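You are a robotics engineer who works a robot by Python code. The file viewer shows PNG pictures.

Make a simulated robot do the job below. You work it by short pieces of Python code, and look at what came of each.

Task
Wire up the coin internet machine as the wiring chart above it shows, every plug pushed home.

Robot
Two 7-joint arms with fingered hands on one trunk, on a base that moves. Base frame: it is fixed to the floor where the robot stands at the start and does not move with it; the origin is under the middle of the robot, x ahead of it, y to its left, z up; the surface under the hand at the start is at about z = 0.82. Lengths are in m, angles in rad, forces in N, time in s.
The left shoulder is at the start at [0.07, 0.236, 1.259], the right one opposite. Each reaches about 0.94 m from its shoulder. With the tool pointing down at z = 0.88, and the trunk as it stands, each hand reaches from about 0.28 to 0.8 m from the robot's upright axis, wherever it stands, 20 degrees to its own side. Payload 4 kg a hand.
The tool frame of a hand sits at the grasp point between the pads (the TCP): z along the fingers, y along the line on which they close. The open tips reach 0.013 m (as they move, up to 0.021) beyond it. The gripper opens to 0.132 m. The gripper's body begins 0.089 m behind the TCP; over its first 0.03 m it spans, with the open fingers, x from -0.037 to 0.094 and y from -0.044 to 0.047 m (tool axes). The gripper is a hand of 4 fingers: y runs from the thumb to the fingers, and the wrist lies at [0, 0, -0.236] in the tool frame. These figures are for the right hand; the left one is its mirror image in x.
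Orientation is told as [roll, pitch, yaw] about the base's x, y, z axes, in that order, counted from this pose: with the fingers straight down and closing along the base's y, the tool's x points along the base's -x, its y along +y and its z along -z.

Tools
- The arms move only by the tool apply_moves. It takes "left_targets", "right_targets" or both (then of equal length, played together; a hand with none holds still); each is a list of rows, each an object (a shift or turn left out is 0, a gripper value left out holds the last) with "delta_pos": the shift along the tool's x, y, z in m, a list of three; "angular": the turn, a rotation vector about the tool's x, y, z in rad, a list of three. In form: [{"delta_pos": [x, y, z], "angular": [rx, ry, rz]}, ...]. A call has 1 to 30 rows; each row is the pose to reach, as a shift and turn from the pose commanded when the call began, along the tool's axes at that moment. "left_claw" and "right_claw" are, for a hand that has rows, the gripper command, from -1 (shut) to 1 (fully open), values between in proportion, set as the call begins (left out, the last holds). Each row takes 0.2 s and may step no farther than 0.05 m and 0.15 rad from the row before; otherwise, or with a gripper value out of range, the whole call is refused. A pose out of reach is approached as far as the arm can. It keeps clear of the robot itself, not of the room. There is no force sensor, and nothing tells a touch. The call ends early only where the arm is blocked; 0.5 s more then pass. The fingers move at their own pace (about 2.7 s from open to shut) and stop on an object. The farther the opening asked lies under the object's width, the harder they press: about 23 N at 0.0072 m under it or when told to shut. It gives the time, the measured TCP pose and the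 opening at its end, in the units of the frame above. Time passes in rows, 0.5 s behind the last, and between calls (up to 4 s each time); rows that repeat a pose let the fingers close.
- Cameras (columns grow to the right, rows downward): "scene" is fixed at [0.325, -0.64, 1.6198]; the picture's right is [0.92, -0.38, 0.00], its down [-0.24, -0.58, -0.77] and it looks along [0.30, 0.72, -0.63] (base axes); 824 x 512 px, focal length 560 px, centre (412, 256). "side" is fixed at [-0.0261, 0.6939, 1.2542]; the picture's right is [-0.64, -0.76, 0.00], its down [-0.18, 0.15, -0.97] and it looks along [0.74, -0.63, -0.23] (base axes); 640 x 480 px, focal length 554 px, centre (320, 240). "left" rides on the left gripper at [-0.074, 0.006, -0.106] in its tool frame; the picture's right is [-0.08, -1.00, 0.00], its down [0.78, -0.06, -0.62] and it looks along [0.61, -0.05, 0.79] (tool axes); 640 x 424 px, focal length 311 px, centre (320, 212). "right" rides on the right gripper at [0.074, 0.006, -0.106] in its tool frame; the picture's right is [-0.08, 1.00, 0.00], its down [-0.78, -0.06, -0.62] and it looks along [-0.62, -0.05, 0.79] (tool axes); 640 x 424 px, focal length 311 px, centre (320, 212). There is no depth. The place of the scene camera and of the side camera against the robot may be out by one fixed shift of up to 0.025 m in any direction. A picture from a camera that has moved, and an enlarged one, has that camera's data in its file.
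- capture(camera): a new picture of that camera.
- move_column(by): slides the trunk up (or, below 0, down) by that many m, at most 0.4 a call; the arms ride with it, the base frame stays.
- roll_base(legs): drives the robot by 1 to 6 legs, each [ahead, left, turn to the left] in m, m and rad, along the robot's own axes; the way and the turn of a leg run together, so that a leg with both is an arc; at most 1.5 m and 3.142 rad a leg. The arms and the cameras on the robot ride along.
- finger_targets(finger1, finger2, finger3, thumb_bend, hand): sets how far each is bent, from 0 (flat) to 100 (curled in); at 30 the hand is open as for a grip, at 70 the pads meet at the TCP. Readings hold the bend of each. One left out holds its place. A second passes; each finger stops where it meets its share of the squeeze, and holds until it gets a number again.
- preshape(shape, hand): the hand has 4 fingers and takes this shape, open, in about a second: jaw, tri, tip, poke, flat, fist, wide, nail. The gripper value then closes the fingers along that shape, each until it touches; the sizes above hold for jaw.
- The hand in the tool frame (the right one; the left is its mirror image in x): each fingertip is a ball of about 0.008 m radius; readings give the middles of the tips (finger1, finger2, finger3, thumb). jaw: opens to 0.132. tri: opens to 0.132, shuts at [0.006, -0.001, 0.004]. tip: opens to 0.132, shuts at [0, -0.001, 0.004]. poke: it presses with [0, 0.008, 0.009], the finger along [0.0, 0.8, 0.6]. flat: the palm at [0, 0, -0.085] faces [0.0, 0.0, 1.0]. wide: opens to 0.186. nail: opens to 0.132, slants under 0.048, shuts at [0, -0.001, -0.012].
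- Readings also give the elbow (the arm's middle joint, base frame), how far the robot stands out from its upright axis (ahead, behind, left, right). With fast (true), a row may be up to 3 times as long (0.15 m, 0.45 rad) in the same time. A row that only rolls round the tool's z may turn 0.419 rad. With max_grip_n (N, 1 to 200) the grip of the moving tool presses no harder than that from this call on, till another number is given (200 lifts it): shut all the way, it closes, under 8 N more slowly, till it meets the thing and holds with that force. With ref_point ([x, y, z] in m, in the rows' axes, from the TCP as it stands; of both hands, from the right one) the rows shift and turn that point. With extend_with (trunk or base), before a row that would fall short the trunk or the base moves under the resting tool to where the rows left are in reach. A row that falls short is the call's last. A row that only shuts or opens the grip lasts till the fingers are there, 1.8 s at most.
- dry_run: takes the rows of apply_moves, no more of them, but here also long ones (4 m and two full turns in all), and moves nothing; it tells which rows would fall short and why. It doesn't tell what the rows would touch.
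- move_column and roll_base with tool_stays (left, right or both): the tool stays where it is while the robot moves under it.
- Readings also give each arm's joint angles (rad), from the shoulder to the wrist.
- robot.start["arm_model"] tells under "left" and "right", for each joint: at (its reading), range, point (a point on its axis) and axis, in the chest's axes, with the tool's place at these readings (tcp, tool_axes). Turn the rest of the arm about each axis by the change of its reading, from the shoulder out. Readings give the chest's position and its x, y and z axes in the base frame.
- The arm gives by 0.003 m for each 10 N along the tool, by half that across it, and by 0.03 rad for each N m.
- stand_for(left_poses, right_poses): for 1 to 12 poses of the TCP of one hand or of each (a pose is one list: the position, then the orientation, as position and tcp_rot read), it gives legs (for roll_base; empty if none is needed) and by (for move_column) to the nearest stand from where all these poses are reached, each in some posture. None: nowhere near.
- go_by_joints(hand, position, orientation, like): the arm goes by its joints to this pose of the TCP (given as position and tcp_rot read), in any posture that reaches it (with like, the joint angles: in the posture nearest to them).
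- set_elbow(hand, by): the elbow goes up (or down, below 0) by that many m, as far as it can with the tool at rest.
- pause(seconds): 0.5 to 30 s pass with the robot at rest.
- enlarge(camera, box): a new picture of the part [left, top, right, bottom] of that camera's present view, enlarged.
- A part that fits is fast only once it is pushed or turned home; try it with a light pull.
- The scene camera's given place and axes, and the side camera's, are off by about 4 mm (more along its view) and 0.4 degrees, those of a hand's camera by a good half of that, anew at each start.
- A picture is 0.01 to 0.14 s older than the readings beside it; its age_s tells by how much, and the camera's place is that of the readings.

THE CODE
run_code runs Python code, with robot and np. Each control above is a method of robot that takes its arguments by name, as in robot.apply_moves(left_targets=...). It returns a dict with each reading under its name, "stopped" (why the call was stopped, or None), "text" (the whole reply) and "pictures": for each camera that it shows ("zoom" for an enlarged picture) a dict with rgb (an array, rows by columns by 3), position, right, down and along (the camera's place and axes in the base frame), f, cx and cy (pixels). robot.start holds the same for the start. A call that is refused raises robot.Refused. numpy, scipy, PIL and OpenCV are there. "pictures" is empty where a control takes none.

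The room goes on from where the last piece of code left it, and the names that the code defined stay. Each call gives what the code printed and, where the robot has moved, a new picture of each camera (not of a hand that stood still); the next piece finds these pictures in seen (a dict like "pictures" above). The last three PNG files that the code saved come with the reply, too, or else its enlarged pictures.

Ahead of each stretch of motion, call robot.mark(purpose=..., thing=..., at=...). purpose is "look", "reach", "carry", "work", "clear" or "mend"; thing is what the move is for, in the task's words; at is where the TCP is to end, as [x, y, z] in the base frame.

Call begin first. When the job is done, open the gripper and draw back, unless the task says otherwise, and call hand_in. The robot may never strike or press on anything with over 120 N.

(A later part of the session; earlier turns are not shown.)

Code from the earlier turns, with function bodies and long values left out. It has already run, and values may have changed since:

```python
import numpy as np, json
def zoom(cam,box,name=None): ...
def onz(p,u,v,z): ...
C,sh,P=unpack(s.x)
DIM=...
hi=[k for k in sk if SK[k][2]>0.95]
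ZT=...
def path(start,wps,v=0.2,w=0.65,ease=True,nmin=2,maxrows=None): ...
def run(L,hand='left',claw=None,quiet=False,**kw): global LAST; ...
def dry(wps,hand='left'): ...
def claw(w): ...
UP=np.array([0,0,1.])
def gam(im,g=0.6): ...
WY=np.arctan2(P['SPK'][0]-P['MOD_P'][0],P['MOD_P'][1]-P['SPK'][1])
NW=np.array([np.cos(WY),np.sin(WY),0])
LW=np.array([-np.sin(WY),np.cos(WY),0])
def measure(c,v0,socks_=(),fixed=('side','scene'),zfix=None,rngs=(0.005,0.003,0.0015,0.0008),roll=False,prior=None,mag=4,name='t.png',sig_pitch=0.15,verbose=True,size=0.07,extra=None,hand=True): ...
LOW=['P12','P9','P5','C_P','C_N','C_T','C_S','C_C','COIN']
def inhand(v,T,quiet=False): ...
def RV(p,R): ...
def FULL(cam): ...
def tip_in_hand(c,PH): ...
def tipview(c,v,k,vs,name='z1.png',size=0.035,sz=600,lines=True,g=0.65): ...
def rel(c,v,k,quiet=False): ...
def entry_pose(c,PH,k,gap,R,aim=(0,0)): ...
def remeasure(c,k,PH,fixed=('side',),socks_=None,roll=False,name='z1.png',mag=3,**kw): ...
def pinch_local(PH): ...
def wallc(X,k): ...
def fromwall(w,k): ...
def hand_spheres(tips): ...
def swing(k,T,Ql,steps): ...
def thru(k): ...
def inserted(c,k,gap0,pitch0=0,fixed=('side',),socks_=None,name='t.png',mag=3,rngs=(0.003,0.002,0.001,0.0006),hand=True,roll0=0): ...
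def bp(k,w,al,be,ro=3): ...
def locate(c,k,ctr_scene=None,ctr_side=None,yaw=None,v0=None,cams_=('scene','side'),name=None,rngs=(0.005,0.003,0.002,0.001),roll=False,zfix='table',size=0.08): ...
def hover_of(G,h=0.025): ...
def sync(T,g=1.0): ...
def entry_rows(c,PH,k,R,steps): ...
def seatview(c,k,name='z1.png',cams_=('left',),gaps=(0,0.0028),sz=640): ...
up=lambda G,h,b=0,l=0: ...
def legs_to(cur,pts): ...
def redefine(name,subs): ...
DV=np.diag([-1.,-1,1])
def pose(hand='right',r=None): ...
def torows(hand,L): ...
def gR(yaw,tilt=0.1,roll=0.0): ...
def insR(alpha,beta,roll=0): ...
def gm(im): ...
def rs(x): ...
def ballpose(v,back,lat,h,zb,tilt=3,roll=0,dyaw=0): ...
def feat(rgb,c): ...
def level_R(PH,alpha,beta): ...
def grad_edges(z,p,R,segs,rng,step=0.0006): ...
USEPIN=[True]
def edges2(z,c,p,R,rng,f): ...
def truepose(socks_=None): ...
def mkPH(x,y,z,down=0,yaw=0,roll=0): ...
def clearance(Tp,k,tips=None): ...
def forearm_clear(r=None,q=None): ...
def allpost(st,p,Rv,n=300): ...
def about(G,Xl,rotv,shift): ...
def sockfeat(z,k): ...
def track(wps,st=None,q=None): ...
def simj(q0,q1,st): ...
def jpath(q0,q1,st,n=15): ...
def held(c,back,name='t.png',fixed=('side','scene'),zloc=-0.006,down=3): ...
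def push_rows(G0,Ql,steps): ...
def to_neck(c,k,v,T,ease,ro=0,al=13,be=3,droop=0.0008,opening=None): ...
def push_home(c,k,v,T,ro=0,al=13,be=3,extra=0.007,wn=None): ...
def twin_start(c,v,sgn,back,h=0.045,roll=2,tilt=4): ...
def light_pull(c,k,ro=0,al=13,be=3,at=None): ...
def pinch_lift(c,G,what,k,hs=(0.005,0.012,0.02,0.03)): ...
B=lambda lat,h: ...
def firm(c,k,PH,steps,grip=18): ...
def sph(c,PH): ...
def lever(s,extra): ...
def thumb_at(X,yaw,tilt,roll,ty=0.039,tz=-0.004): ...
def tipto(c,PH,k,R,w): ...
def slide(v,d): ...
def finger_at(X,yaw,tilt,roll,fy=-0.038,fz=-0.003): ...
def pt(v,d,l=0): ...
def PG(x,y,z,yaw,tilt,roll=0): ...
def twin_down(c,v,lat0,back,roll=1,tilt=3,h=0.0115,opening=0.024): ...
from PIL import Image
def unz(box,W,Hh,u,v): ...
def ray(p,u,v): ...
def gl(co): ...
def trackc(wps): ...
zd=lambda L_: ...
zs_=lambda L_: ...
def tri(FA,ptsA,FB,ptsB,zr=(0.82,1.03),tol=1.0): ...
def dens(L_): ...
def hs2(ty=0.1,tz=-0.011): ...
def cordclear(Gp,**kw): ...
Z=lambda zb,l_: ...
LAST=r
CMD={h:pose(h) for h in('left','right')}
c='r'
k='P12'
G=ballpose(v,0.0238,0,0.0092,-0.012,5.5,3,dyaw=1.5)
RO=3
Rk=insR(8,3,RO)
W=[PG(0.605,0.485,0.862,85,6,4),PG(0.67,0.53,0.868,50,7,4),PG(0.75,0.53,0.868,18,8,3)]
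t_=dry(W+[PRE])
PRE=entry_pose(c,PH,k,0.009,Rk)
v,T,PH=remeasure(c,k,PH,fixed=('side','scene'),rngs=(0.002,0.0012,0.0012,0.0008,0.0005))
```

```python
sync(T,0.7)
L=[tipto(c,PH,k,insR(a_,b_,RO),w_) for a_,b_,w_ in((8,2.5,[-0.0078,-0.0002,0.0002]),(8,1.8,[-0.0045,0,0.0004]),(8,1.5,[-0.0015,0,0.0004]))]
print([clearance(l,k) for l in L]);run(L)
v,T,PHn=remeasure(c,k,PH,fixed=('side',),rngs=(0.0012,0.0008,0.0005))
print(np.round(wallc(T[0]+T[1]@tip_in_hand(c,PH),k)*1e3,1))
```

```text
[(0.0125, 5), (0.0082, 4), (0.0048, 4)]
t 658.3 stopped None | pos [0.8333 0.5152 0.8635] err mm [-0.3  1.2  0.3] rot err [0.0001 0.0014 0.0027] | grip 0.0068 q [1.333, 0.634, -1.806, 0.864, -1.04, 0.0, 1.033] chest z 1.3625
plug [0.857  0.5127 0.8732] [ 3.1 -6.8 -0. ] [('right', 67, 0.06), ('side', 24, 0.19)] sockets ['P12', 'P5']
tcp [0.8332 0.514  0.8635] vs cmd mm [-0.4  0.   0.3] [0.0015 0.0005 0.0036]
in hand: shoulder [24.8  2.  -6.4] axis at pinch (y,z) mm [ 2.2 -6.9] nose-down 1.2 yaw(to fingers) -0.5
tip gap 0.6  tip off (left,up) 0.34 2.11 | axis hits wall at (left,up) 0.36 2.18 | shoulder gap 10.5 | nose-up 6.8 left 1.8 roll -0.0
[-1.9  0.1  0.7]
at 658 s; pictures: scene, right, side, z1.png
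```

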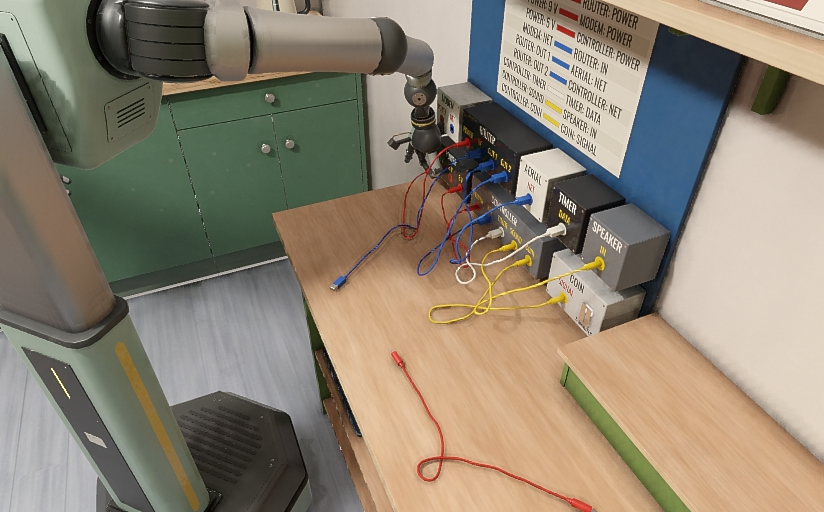

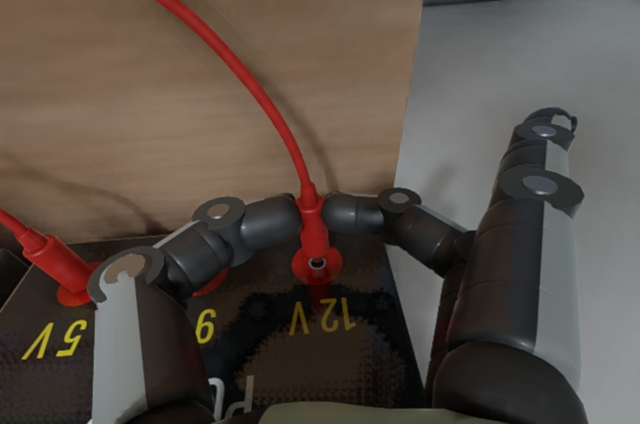

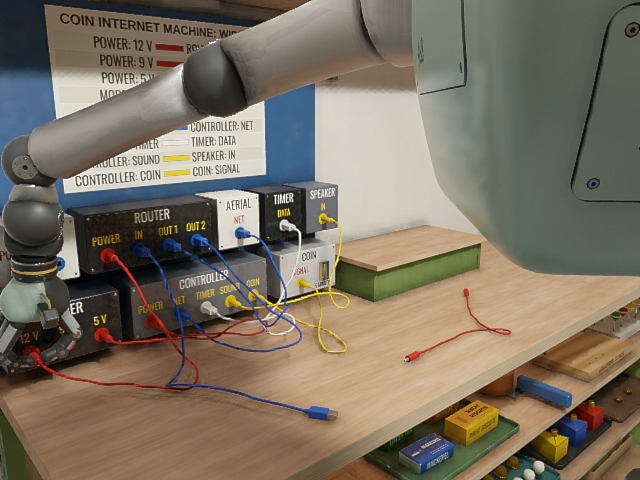

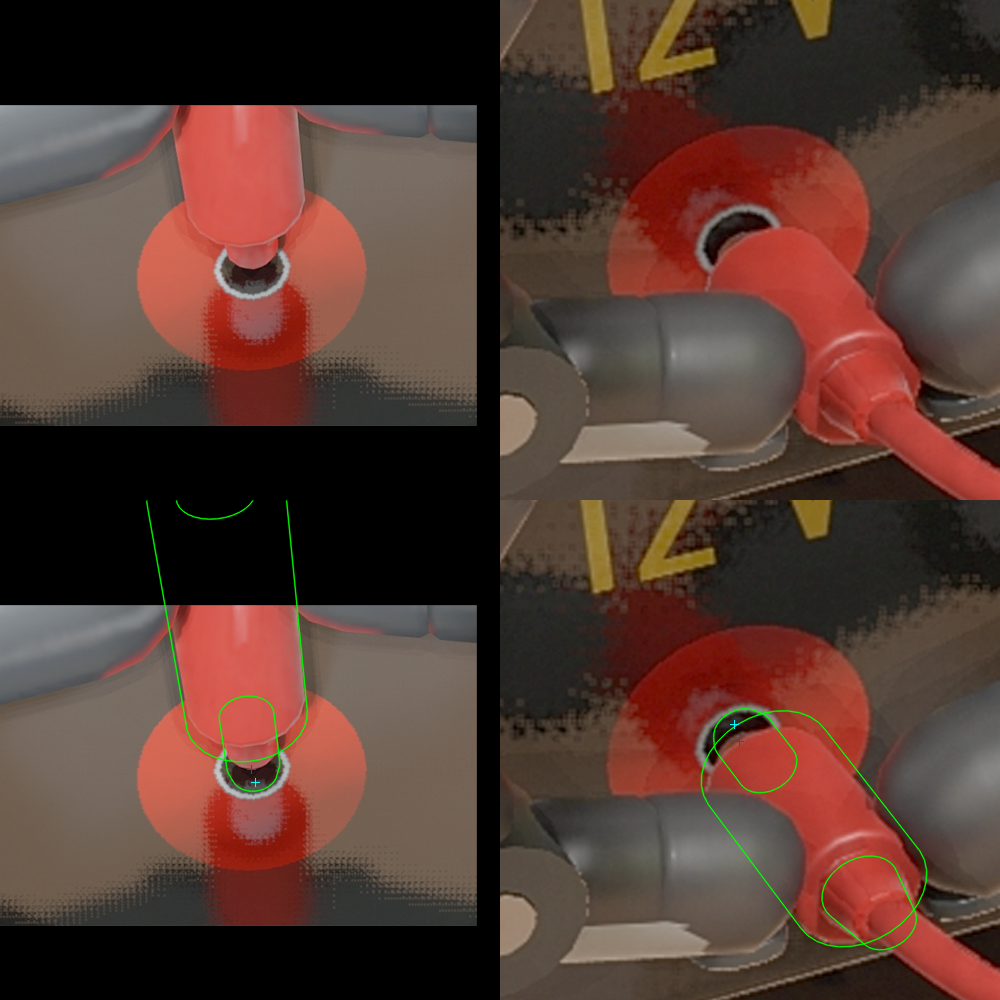

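```python
sync(T,0.7)
def clear2(Tp,k,ymax=0.555):
    S_=hand_spheres(np.array(LAST['right_fingertips'])@DV);X_=Tp[0]+S_[:,:3]@Tp[1].T
    d_=-((X_-P[k])@NW)-S_[:,3];d_[X_[:,2]-S_[:,3]>1.0073+0.072]+=0.05;d_[X_[:,1]-S_[:,3]>ymax]+=0.05
    return round(float(d_.min())*1e3,1),int(d_.argmin())
L=[tipto(c,PH,k,insR(a_,b_,RO),w_) for a_,b_,w_ in((8,1.5,[0.0002,0,0.0005]),(8.3,1.5,[0.0018,0.0001,0.0010]),(8.7,1.5,[0.0033,0.0004,0.002]),(9.2,1.5,[0.0048,0.0007,0.0031]))]
print([clear2(l,k) for l in L])
robot.mark(purpose='work',thing='feed the red plug into POWER 12 V socket',at=L[-1][0].tolist());run(L)
USEPIN[0]=False
v,T,vs=inserted(c,k,0.007,pitch0=1,fixed=('side','scene'),rngs=(0.0015,0.001,0.0006));PH2=inhand(v,T)
```

```text
[(5.2, 12), (4.1, 12), (3.3, 12), (2.6, 12)]
t 659.4 stopped None | pos [0.8398 0.5148 0.8635] err mm [-0.3 -0.1 -1.7] rot err [ 0.0007  0.0064 -0.002 ] | grip 0.0058 q [1.332, 0.627, -1.808, 0.846, -1.03, -0.007, 1.028] chest z 1.3625
plug [0.8583 0.5128 0.872 ] [ 2.3 -2.2  0. ] [('right', 60, 0.18), ('side', 13, 0.22), ('scene', 7, 0.11)] sockets ['P5']
tcp [0.8394 0.5145 0.8639] vs cmd mm [-0.7 -0.4 -1.3] [-0.      0.0063 -0.0006]
tip gap -0.7  tip off (left,up) 0.27 0.12 | axis hits wall at (left,up) 0.26 0.09 | shoulder gap 9.3 | nose-up 2.2 left 1.1 roll 0.0
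in hand: shoulder [19.8  2.1 -5.2] axis at pinch (y,z) mm [ 2.  -7.5] nose-down 6.6 yaw(to fingers) 0.3
at 659 s; pictures: scene, right, side, t.png
```

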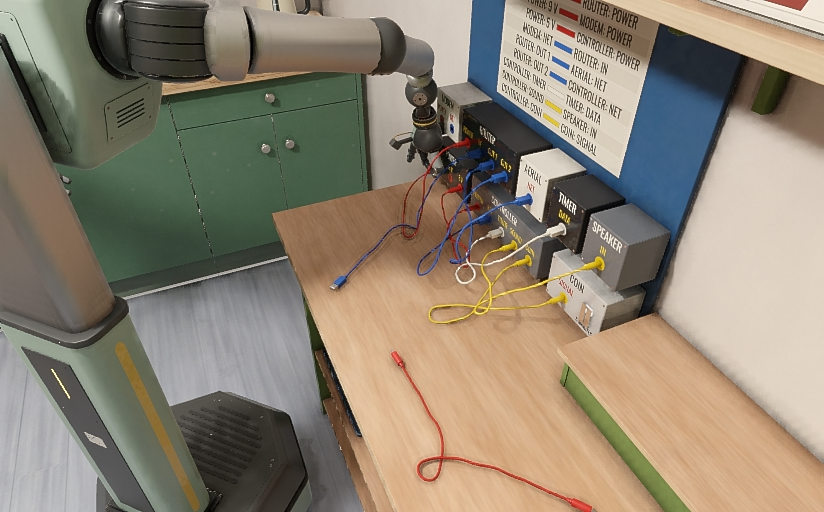

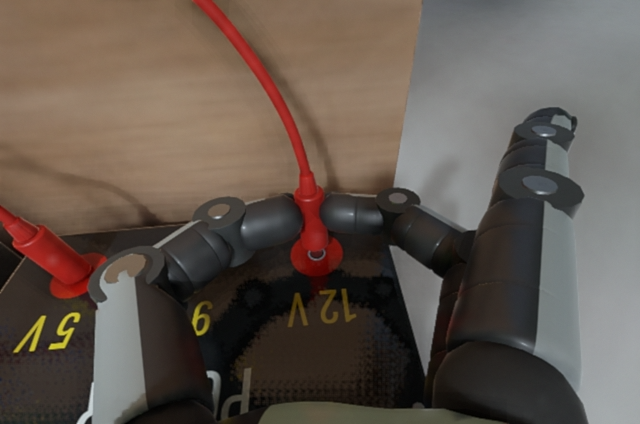

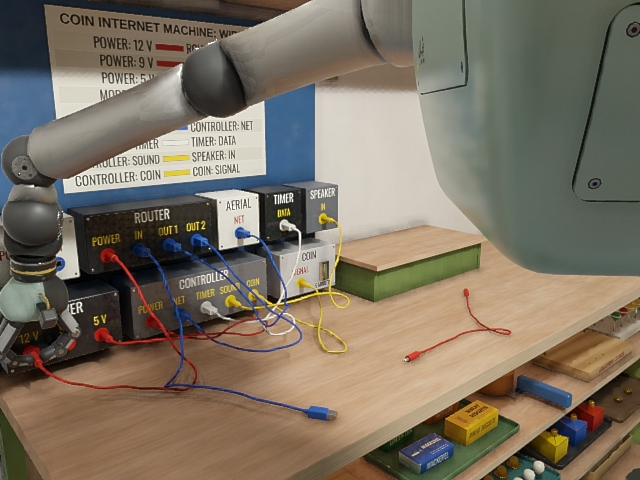

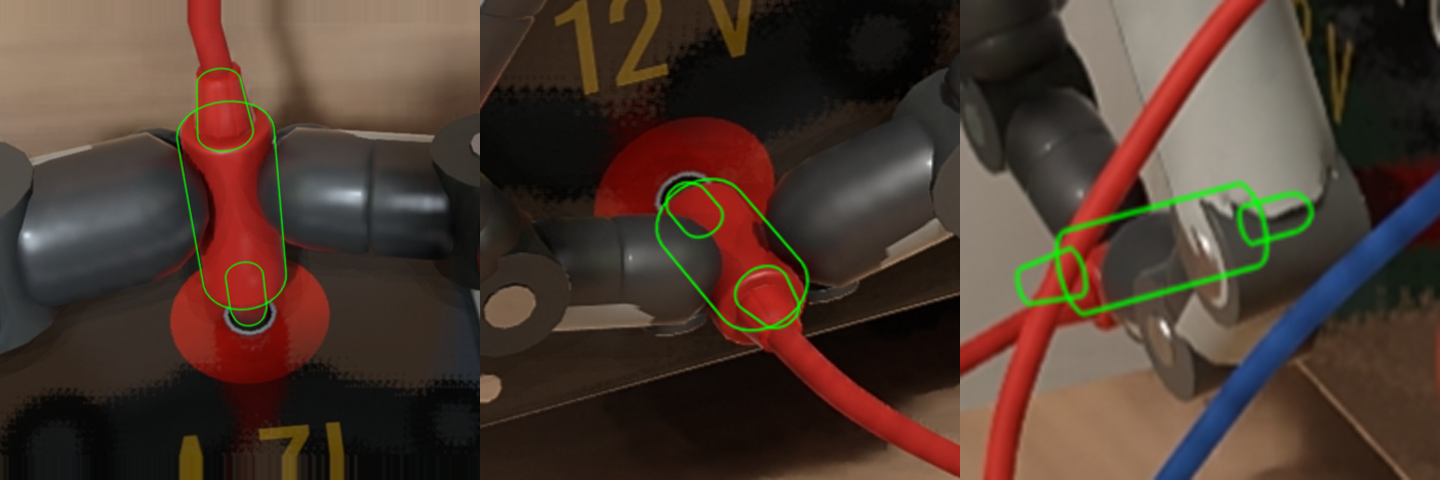

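```python
v,T,vs=inserted(c,k,0.0085,pitch0=9,fixed=('side',),rngs=(0.002,0.0012,0.0008,0.0005),name='t.png');PH2=inhand(v,T)
a=gam(zoom('right',[270,205,366,285])['rgb'],0.7);b=gam(zoom('side',[15,335,55,375])['rgb'],0.7)
Image.fromarray(a).resize((1280,848),Image.BICUBIC).save('z1.png');Image.fromarray(b).resize((960,720),Image.BICUBIC).save('z2.png')
```

```text
plug [0.8611 0.5125 0.8712] [ 2.6 -9.8 -0. ] [('right', 64, 0.22), ('side', 25, 0.18)] sockets ['P5']
tcp [0.8399 0.514  0.8636] vs cmd mm [-0.2 -0.8 -1.7] [-0.      0.0063 -0.0008]
tip gap -3.4  tip off (left,up) -0.11 0.65 | axis hits wall at (left,up) -0.19 0.07 | shoulder gap 6.5 | nose-up 9.8 left 1.3 roll -0.0
in hand: shoulder [22.   2.2 -4.5] axis at pinch (y,z) mm [ 2.3 -4.1] nose-down -0.9 yaw(to fingers) -0.4
at 659 s; pictures: t.png, z1.png, z2.png
```

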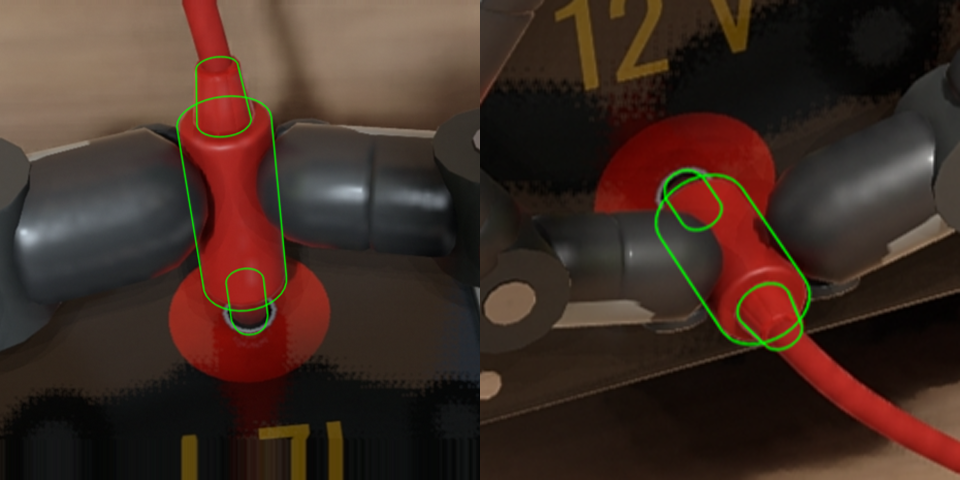

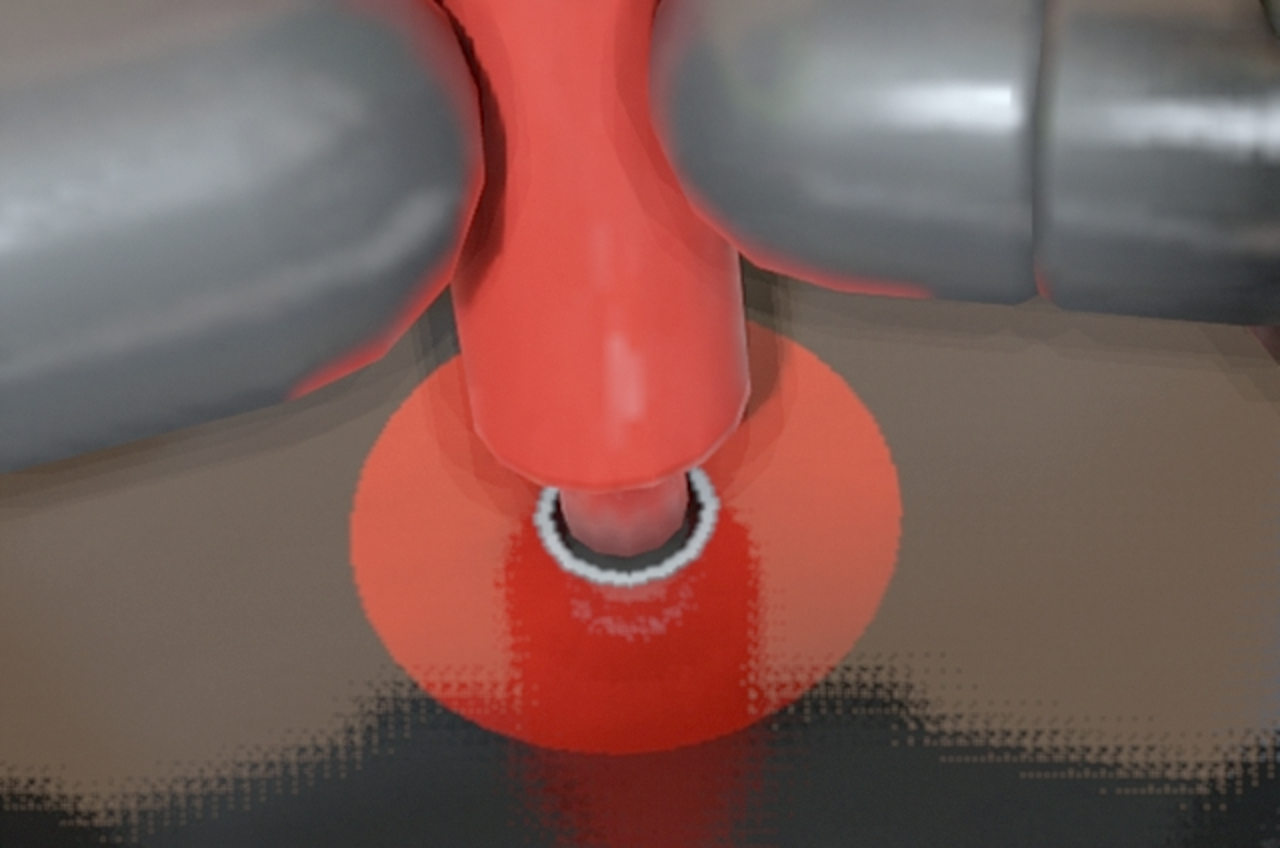

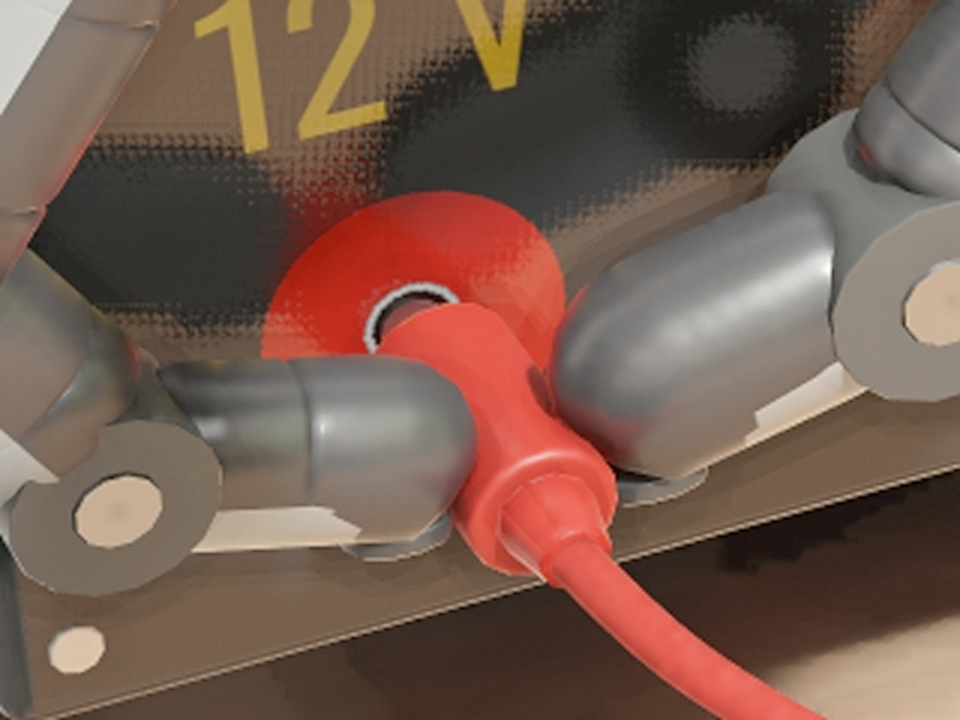

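```python
PH=PH2;G0=CMD['right']
vS=np.r_[0.805,0.506,ZT+0.0061,WY+np.radians(6),0,0]
Rs=gR(vS[3],np.radians(1.5),np.radians(3));Ql=pinch_local(PH)
SET=(pt(vS,-0.022)+UP*0.0003-Rs@Ql,Rs)
W=[up(G0,-0.001,0.007),(up(G0,-0.008,0.035)[0]-LW*0.004,insR(6,4,3)),(SET[0]+UP*0.012,Rs),SET]
print(dry(W)[:60],[clear2(w_,k) for w_ in W])
robot.mark(purpose='mend',thing='reseat the red plug in the pinch on the bench',at=SET[0].tolist())
run(path(G0,W,v=0.06))
G=ballpose(vS,0.0242,0,0.009,-0.012,7,2,dyaw=0)
run([SET]*2+path(SET,[(G[0]+UP*0.002,G[1])],v=0.03,nmin=3),claw=claw(0.022),max_grip_n=200)
USEPIN[0]=True
v,T,vs=measure(c,vS,LOW+hi,zfix=ZT+DIM[c][2]/2,mag=3);inhand(v,T)
```

```text
every row is in reach
right fingertips at the last pose, as  [(9.6, 12), (30.1, 12), (42.6, 15), (42.6, 15)]
t 661.6 stopped None | pos [0.7838 0.5066 0.8217] err mm [ 0.8  0.9 -0.8] rot err [-0.0044 -0.0004 -0.0019] | grip 0.0059 q [1.258, 0.63, -1.791, 0.892, -1.038, 0.052, 0.983] chest z 1.3625
t 664.0 stopped None | pos [0.7817 0.5058 0.819 ] err mm [-0.6  1.3 -0.2] rot err [ 0.0019 -0.0007 -0.0047] | grip 0.022 q [1.255, 0.675, -1.815, 1.033, -0.972, -0.086, 1.068] chest z 1.3655
plug [0.8088 0.5099 0.8263] [12.3 -0.8  0. ] [('right', 19, 0.17), ('side', 22, 0.25)] sockets []
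tcp [0.7823 0.5052 0.8189] vs cmd mm [ 0.   0.7 -0.3] [ 0.0022 -0.002  -0.004 ]
in hand: shoulder [27.6 -1.7 -4. ] axis at pinch (y,z) mm [ 0.9 -7.1] nose-down 6.6 yaw(to fingers) -5.3
at 664 s; pictures: scene, right, side, t.png
```

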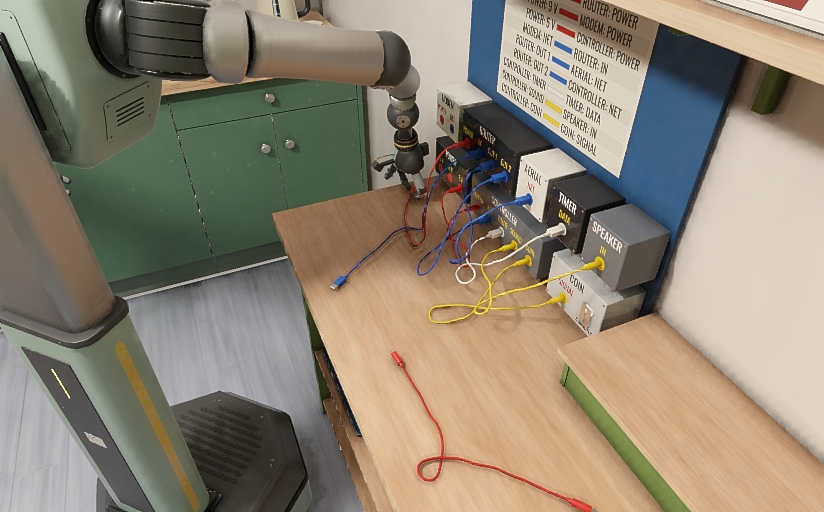

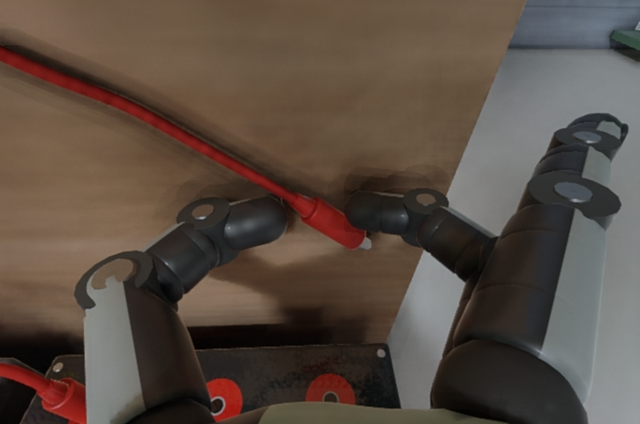

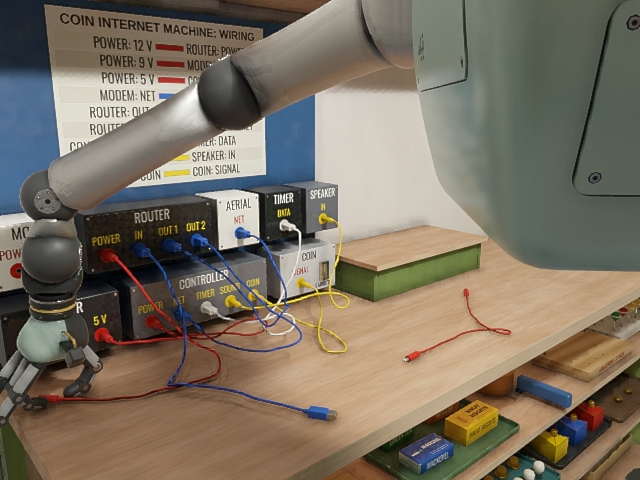

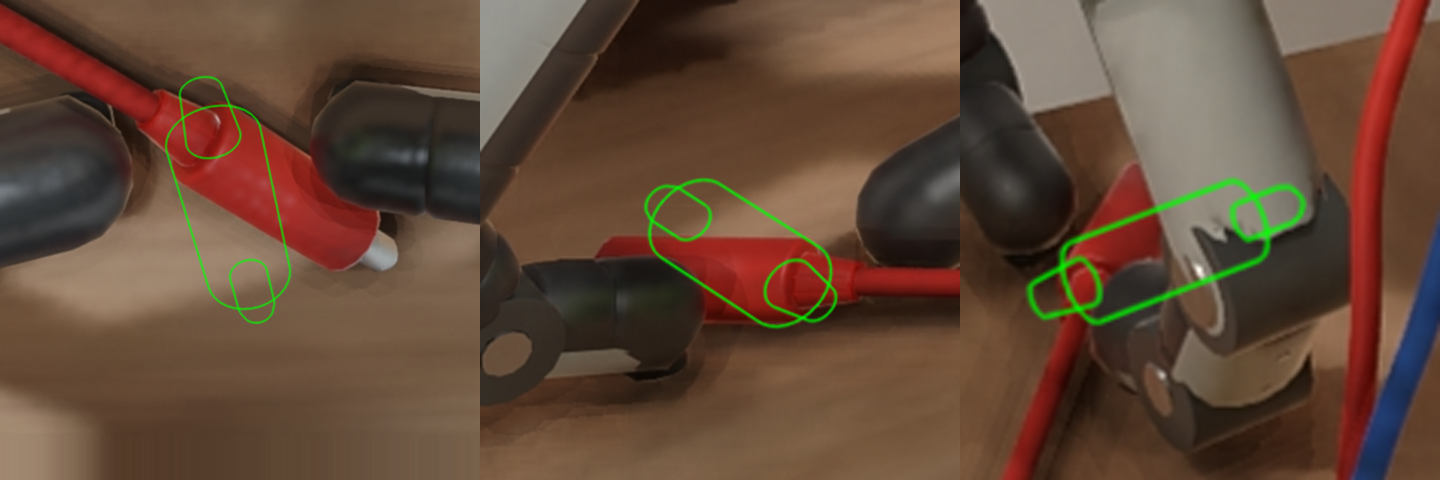

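```python
Fr=FULL('right');A_=onz(Fr,358,239,ZT+0.0061);B_=onz(Fr,307,206,ZT+0.0061);print(A_,B_,np.degrees(np.arctan2(*(A_-B_)[[1,0]])))
v0=np.r_[A_,np.arctan2(*(A_-B_)[[1,0]]),0,0]
v,T,vs=measure(c,v0,LOW+hi,zfix=ZT+DIM[c][2]/2,mag=3);inhand(v,T)
print(onz(Fr,530,0,ZT),onz(Fr,398,320,ZT))
```

```text
[0.8002 0.5252 0.8262] [0.7799 0.5022 0.8262] 48.51118900182149
plug [0.8002 0.5232 0.8255] [48.8  0.3  0. ] [('right', 117, 0.08), ('side', 66, 0.06), ('scene', 22, 0.21)] sockets []
tcp [0.7817 0.5049 0.8192] vs cmd mm [-0.6  0.4 -0. ] [ 0.0023 -0.002  -0.0042]
in hand: shoulder [ 21.2 -16.   -3.1] axis at pinch (y,z) mm [ 3.1 -6.6] nose-down 9.4 yaw(to fingers) -42.1
[0.7108 0.56   0.8201] [0.8923 0.5656 0.8201]
at 664 s; pictures: t.png
```

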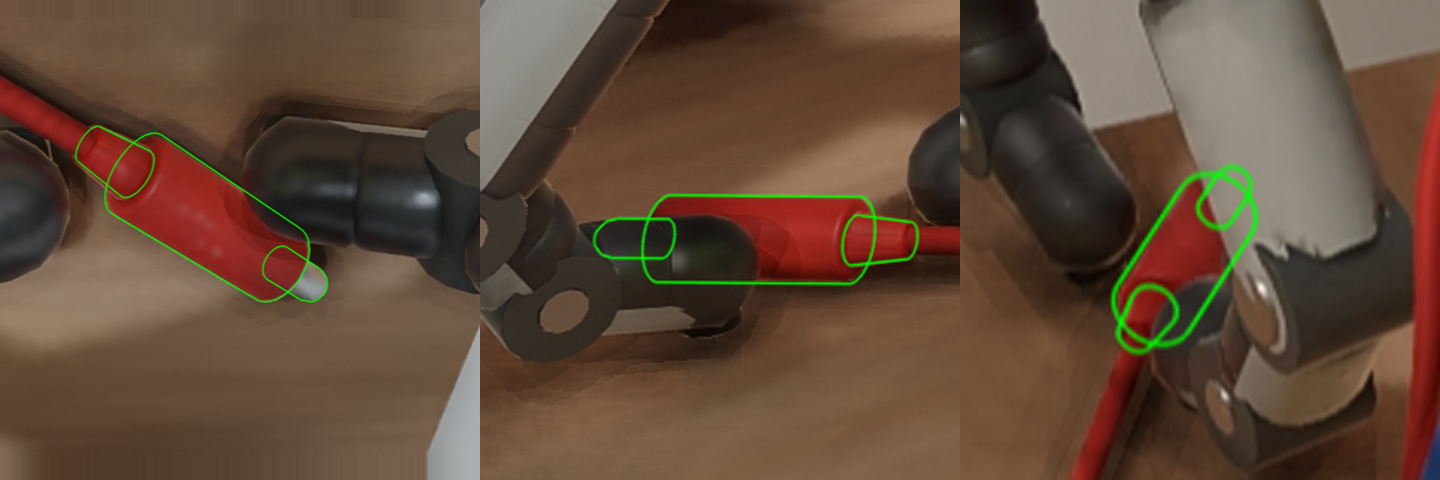

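```python
sync(T,0.7);v[4]=0
G=ballpose(v,0.0242,0,0.0098,-0.012,7,3,dyaw=1)
print(dry([G])[:50],clear2(G,k))
run(path(CMD['right'],[G],v=0.04,w=0.55),claw=claw(0.024))
v,T,vs=measure(c,v,LOW+hi,zfix=ZT+DIM[c][2]/2,mag=3);inhand(v,T)
```

```text
every row is in reach
right fingertips at the last (31.8, 12)
t 666.1 stopped None | pos [0.7836 0.5088 0.819 ] err mm [-0.4  1.7  1. ] rot err [-0.0025  0.0064 -0.0018] | grip 0.0241 q [1.316, 0.681, -1.965, 1.007, -0.86, 0.122, 0.356] chest z 1.3655
plug [0.8005 0.5232 0.8249] [49.2  0.9  0. ] [('right', 122, 0.15), ('side', 24, 0.27), ('scene', 33, 0.17)] sockets ['P9']
tcp [0.7844 0.5064 0.8184] vs cmd mm [ 0.4 -0.7  0.3] [-0.0024  0.0051 -0.003 ]
in hand: shoulder [23.9  1.  -3.9] axis at pinch (y,z) mm [ 0.9 -7. ] nose-down 7.6 yaw(to fingers) 0.4
at 666 s; pictures: scene, right, side, t.png
```

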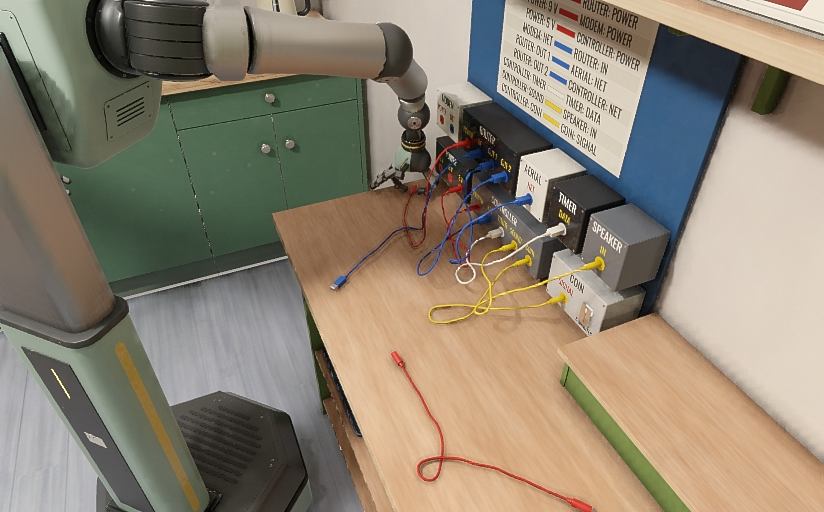

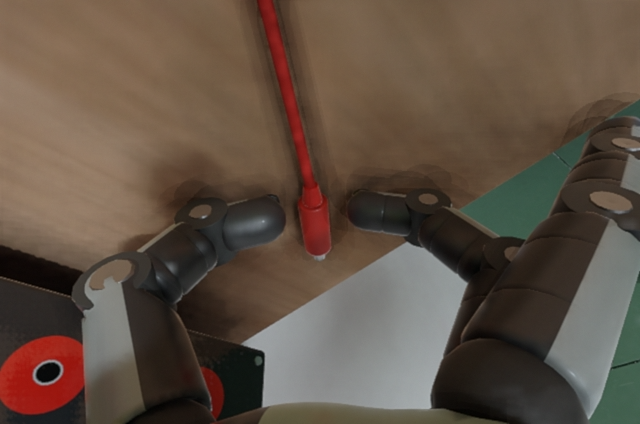

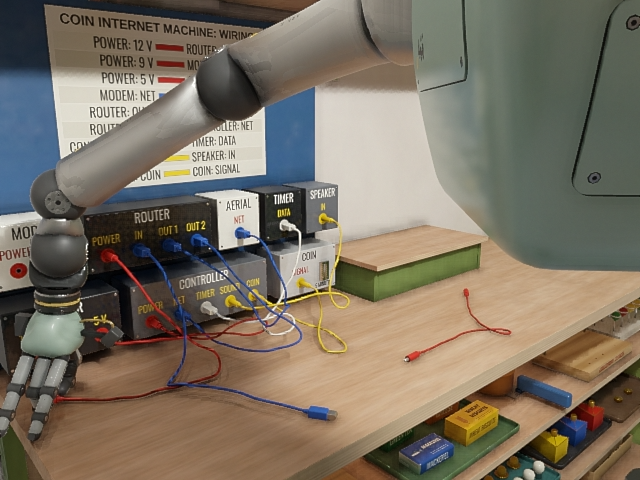

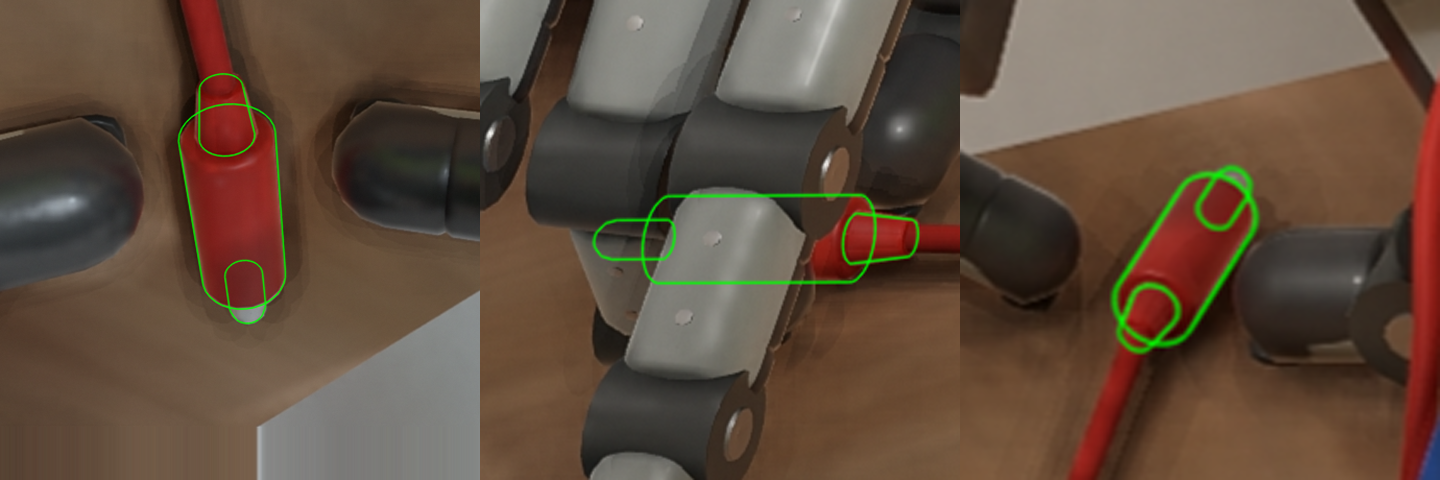

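```python
sync(T,0.7);v[4]=0
G=ballpose(v,0.0240,0,0.0084,-0.012,7,2.5,dyaw=1)
run([G]*3,claw=-1,max_grip_n=5,quiet=True)
robot.mark(purpose='carry',thing='red plug, to POWER 12 V socket',at=(P[k]-NW*0.045).tolist())
PH=mkPH(24,2.2,-5.2,6,0,0);Rk=insR(8,1.5,RO);PRE=entry_pose(c,PH,k,0.010,Rk)
run([up(G,h_) for h_ in(0.005,0.012,0.02)]+path(up(G,0.02),[(PRE[0]-NW*0.02-UP*0.003,insR(8,12,RO)),PRE],v=0.06,w=0.5));print(LAST['right_fingertips'])
v,T,PH=remeasure(c,k,PH,fixed=('side','scene'),rngs=(0.002,0.0012,0.0012,0.0008,0.0005))
```

```text
t 670.3 stopped None | pos [0.8253 0.5158 0.8618] err mm [ 0.8  2.3 -1.4] rot err [-0.0039  0.0013  0.0012] | grip 0.0061 q [1.332, 0.648, -1.799, 0.915, -1.047, -0.026, 1.061] chest z 1.3629
[[0.0229, 0.0922, -0.0028], [-0.0002, 0.009, -0.0114], [-0.023, 0.0819, 0.0008], [0.0004, -0.015, -0.0135]]
plug [0.8453 0.5135 0.8708] [ 3.  -2.6 -0. ] [('right', 81, 0.1), ('side', 28, 0.21), ('scene', 21, 0.27)] sockets ['P12', 'P9']
tcp [0.8245 0.5151 0.8623] vs cmd mm [ 0.1  1.6 -0.9] [-0.0029  0.0007  0.0022]
in hand: shoulder [21.7  2.3 -5.6] axis at pinch (y,z) mm [ 2.3 -7.7] nose-down 5.4 yaw(to fingers) -0.2
tip gap 12.2  tip off (left,up) 1.29 -1.04 | axis hits wall at (left,up) 1.64 -0.49 | shoulder gap 22.2 | nose-up 2.6 left 1.7 roll -0.0
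at 670 s; pictures: scene, right, side, z1.png
```

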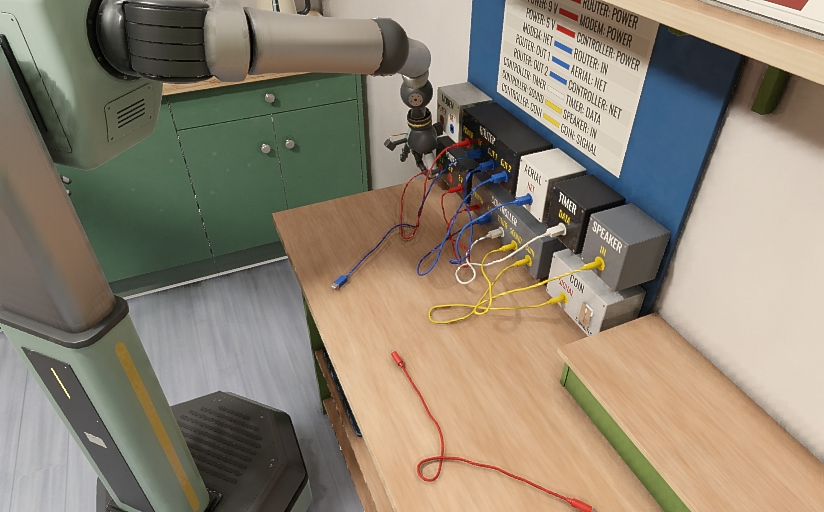

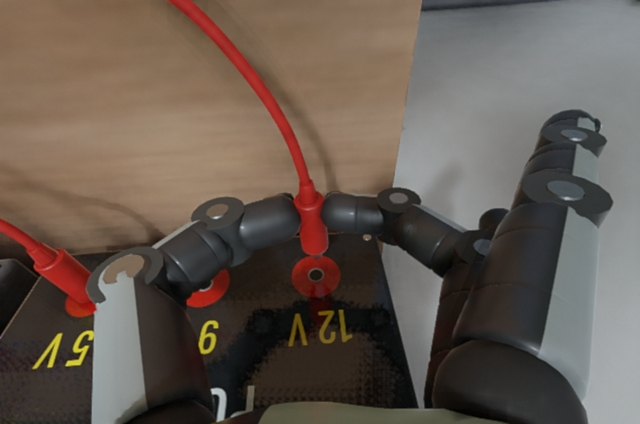

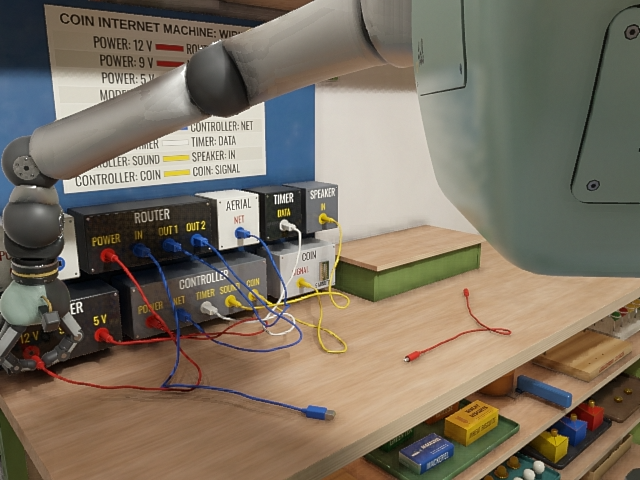

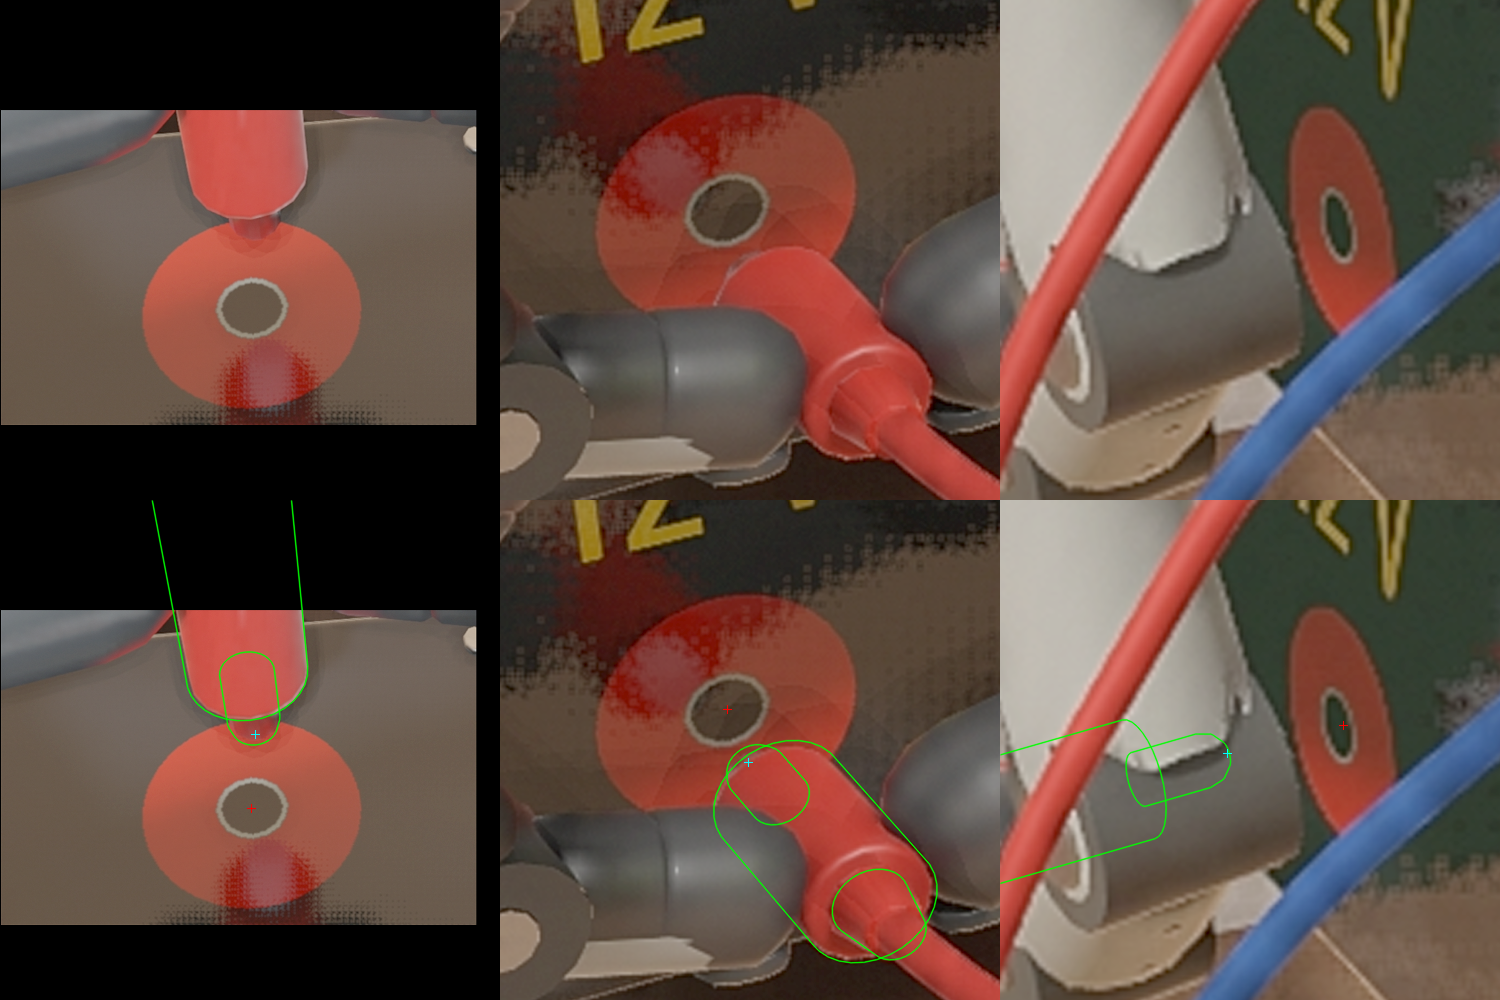

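```python
sync(T,0.8)
L=[tipto(c,PH,k,insR(a_,b_,RO),w_) for a_,b_,w_ in((8,1.5,[-0.009,0.0005,-0.0002]),(8,1.2,[-0.005,0,0.0006]),(8,1.0,[-0.0012,0,0.0007]))]
print([clear2(l,k) for l in L]);run(L)
v,T,PHn=remeasure(c,k,PH,fixed=('side',),rngs=(0.0008,0.0005))
print(np.round(wallc(T[0]+T[1]@tip_in_hand(c,PH),k)*1e3,1))
```

```text
[(12.8, 12), (8.9, 12), (5.3, 12)]
t 671.2 stopped None | pos [0.8348 0.5152 0.8636] err mm [-0.8  0.8 -0.5] rot err [ 0.0022 -0.0035  0.0028] | grip 0.0061 q [1.333, 0.635, -1.801, 0.866, -1.04, -0.005, 1.038] chest z 1.3629
plug [0.8562 0.5124 0.8741] [ 2.9 -5.8 -0. ] [('right', 63, 0.15), ('side', 31, 0.16)] sockets ['P12', 'P5']
tcp [0.8348 0.5141 0.8642] vs cmd mm [-0.8 -0.3  0.2] [ 0.0029 -0.0031  0.0034]
in hand: shoulder [22.5  2.1 -6.8] axis at pinch (y,z) mm [ 2.4 -7.8] nose-down 2.4 yaw(to fingers) -0.7
tip gap 1.4  tip off (left,up) -0.00 2.79 | axis hits wall at (left,up) 0.04 2.94 | shoulder gap 11.4 | nose-up 5.8 left 1.6 roll -0.0
[-2.  -0.2  1. ]
at 671 s; pictures: scene, right, side, z1.png
```

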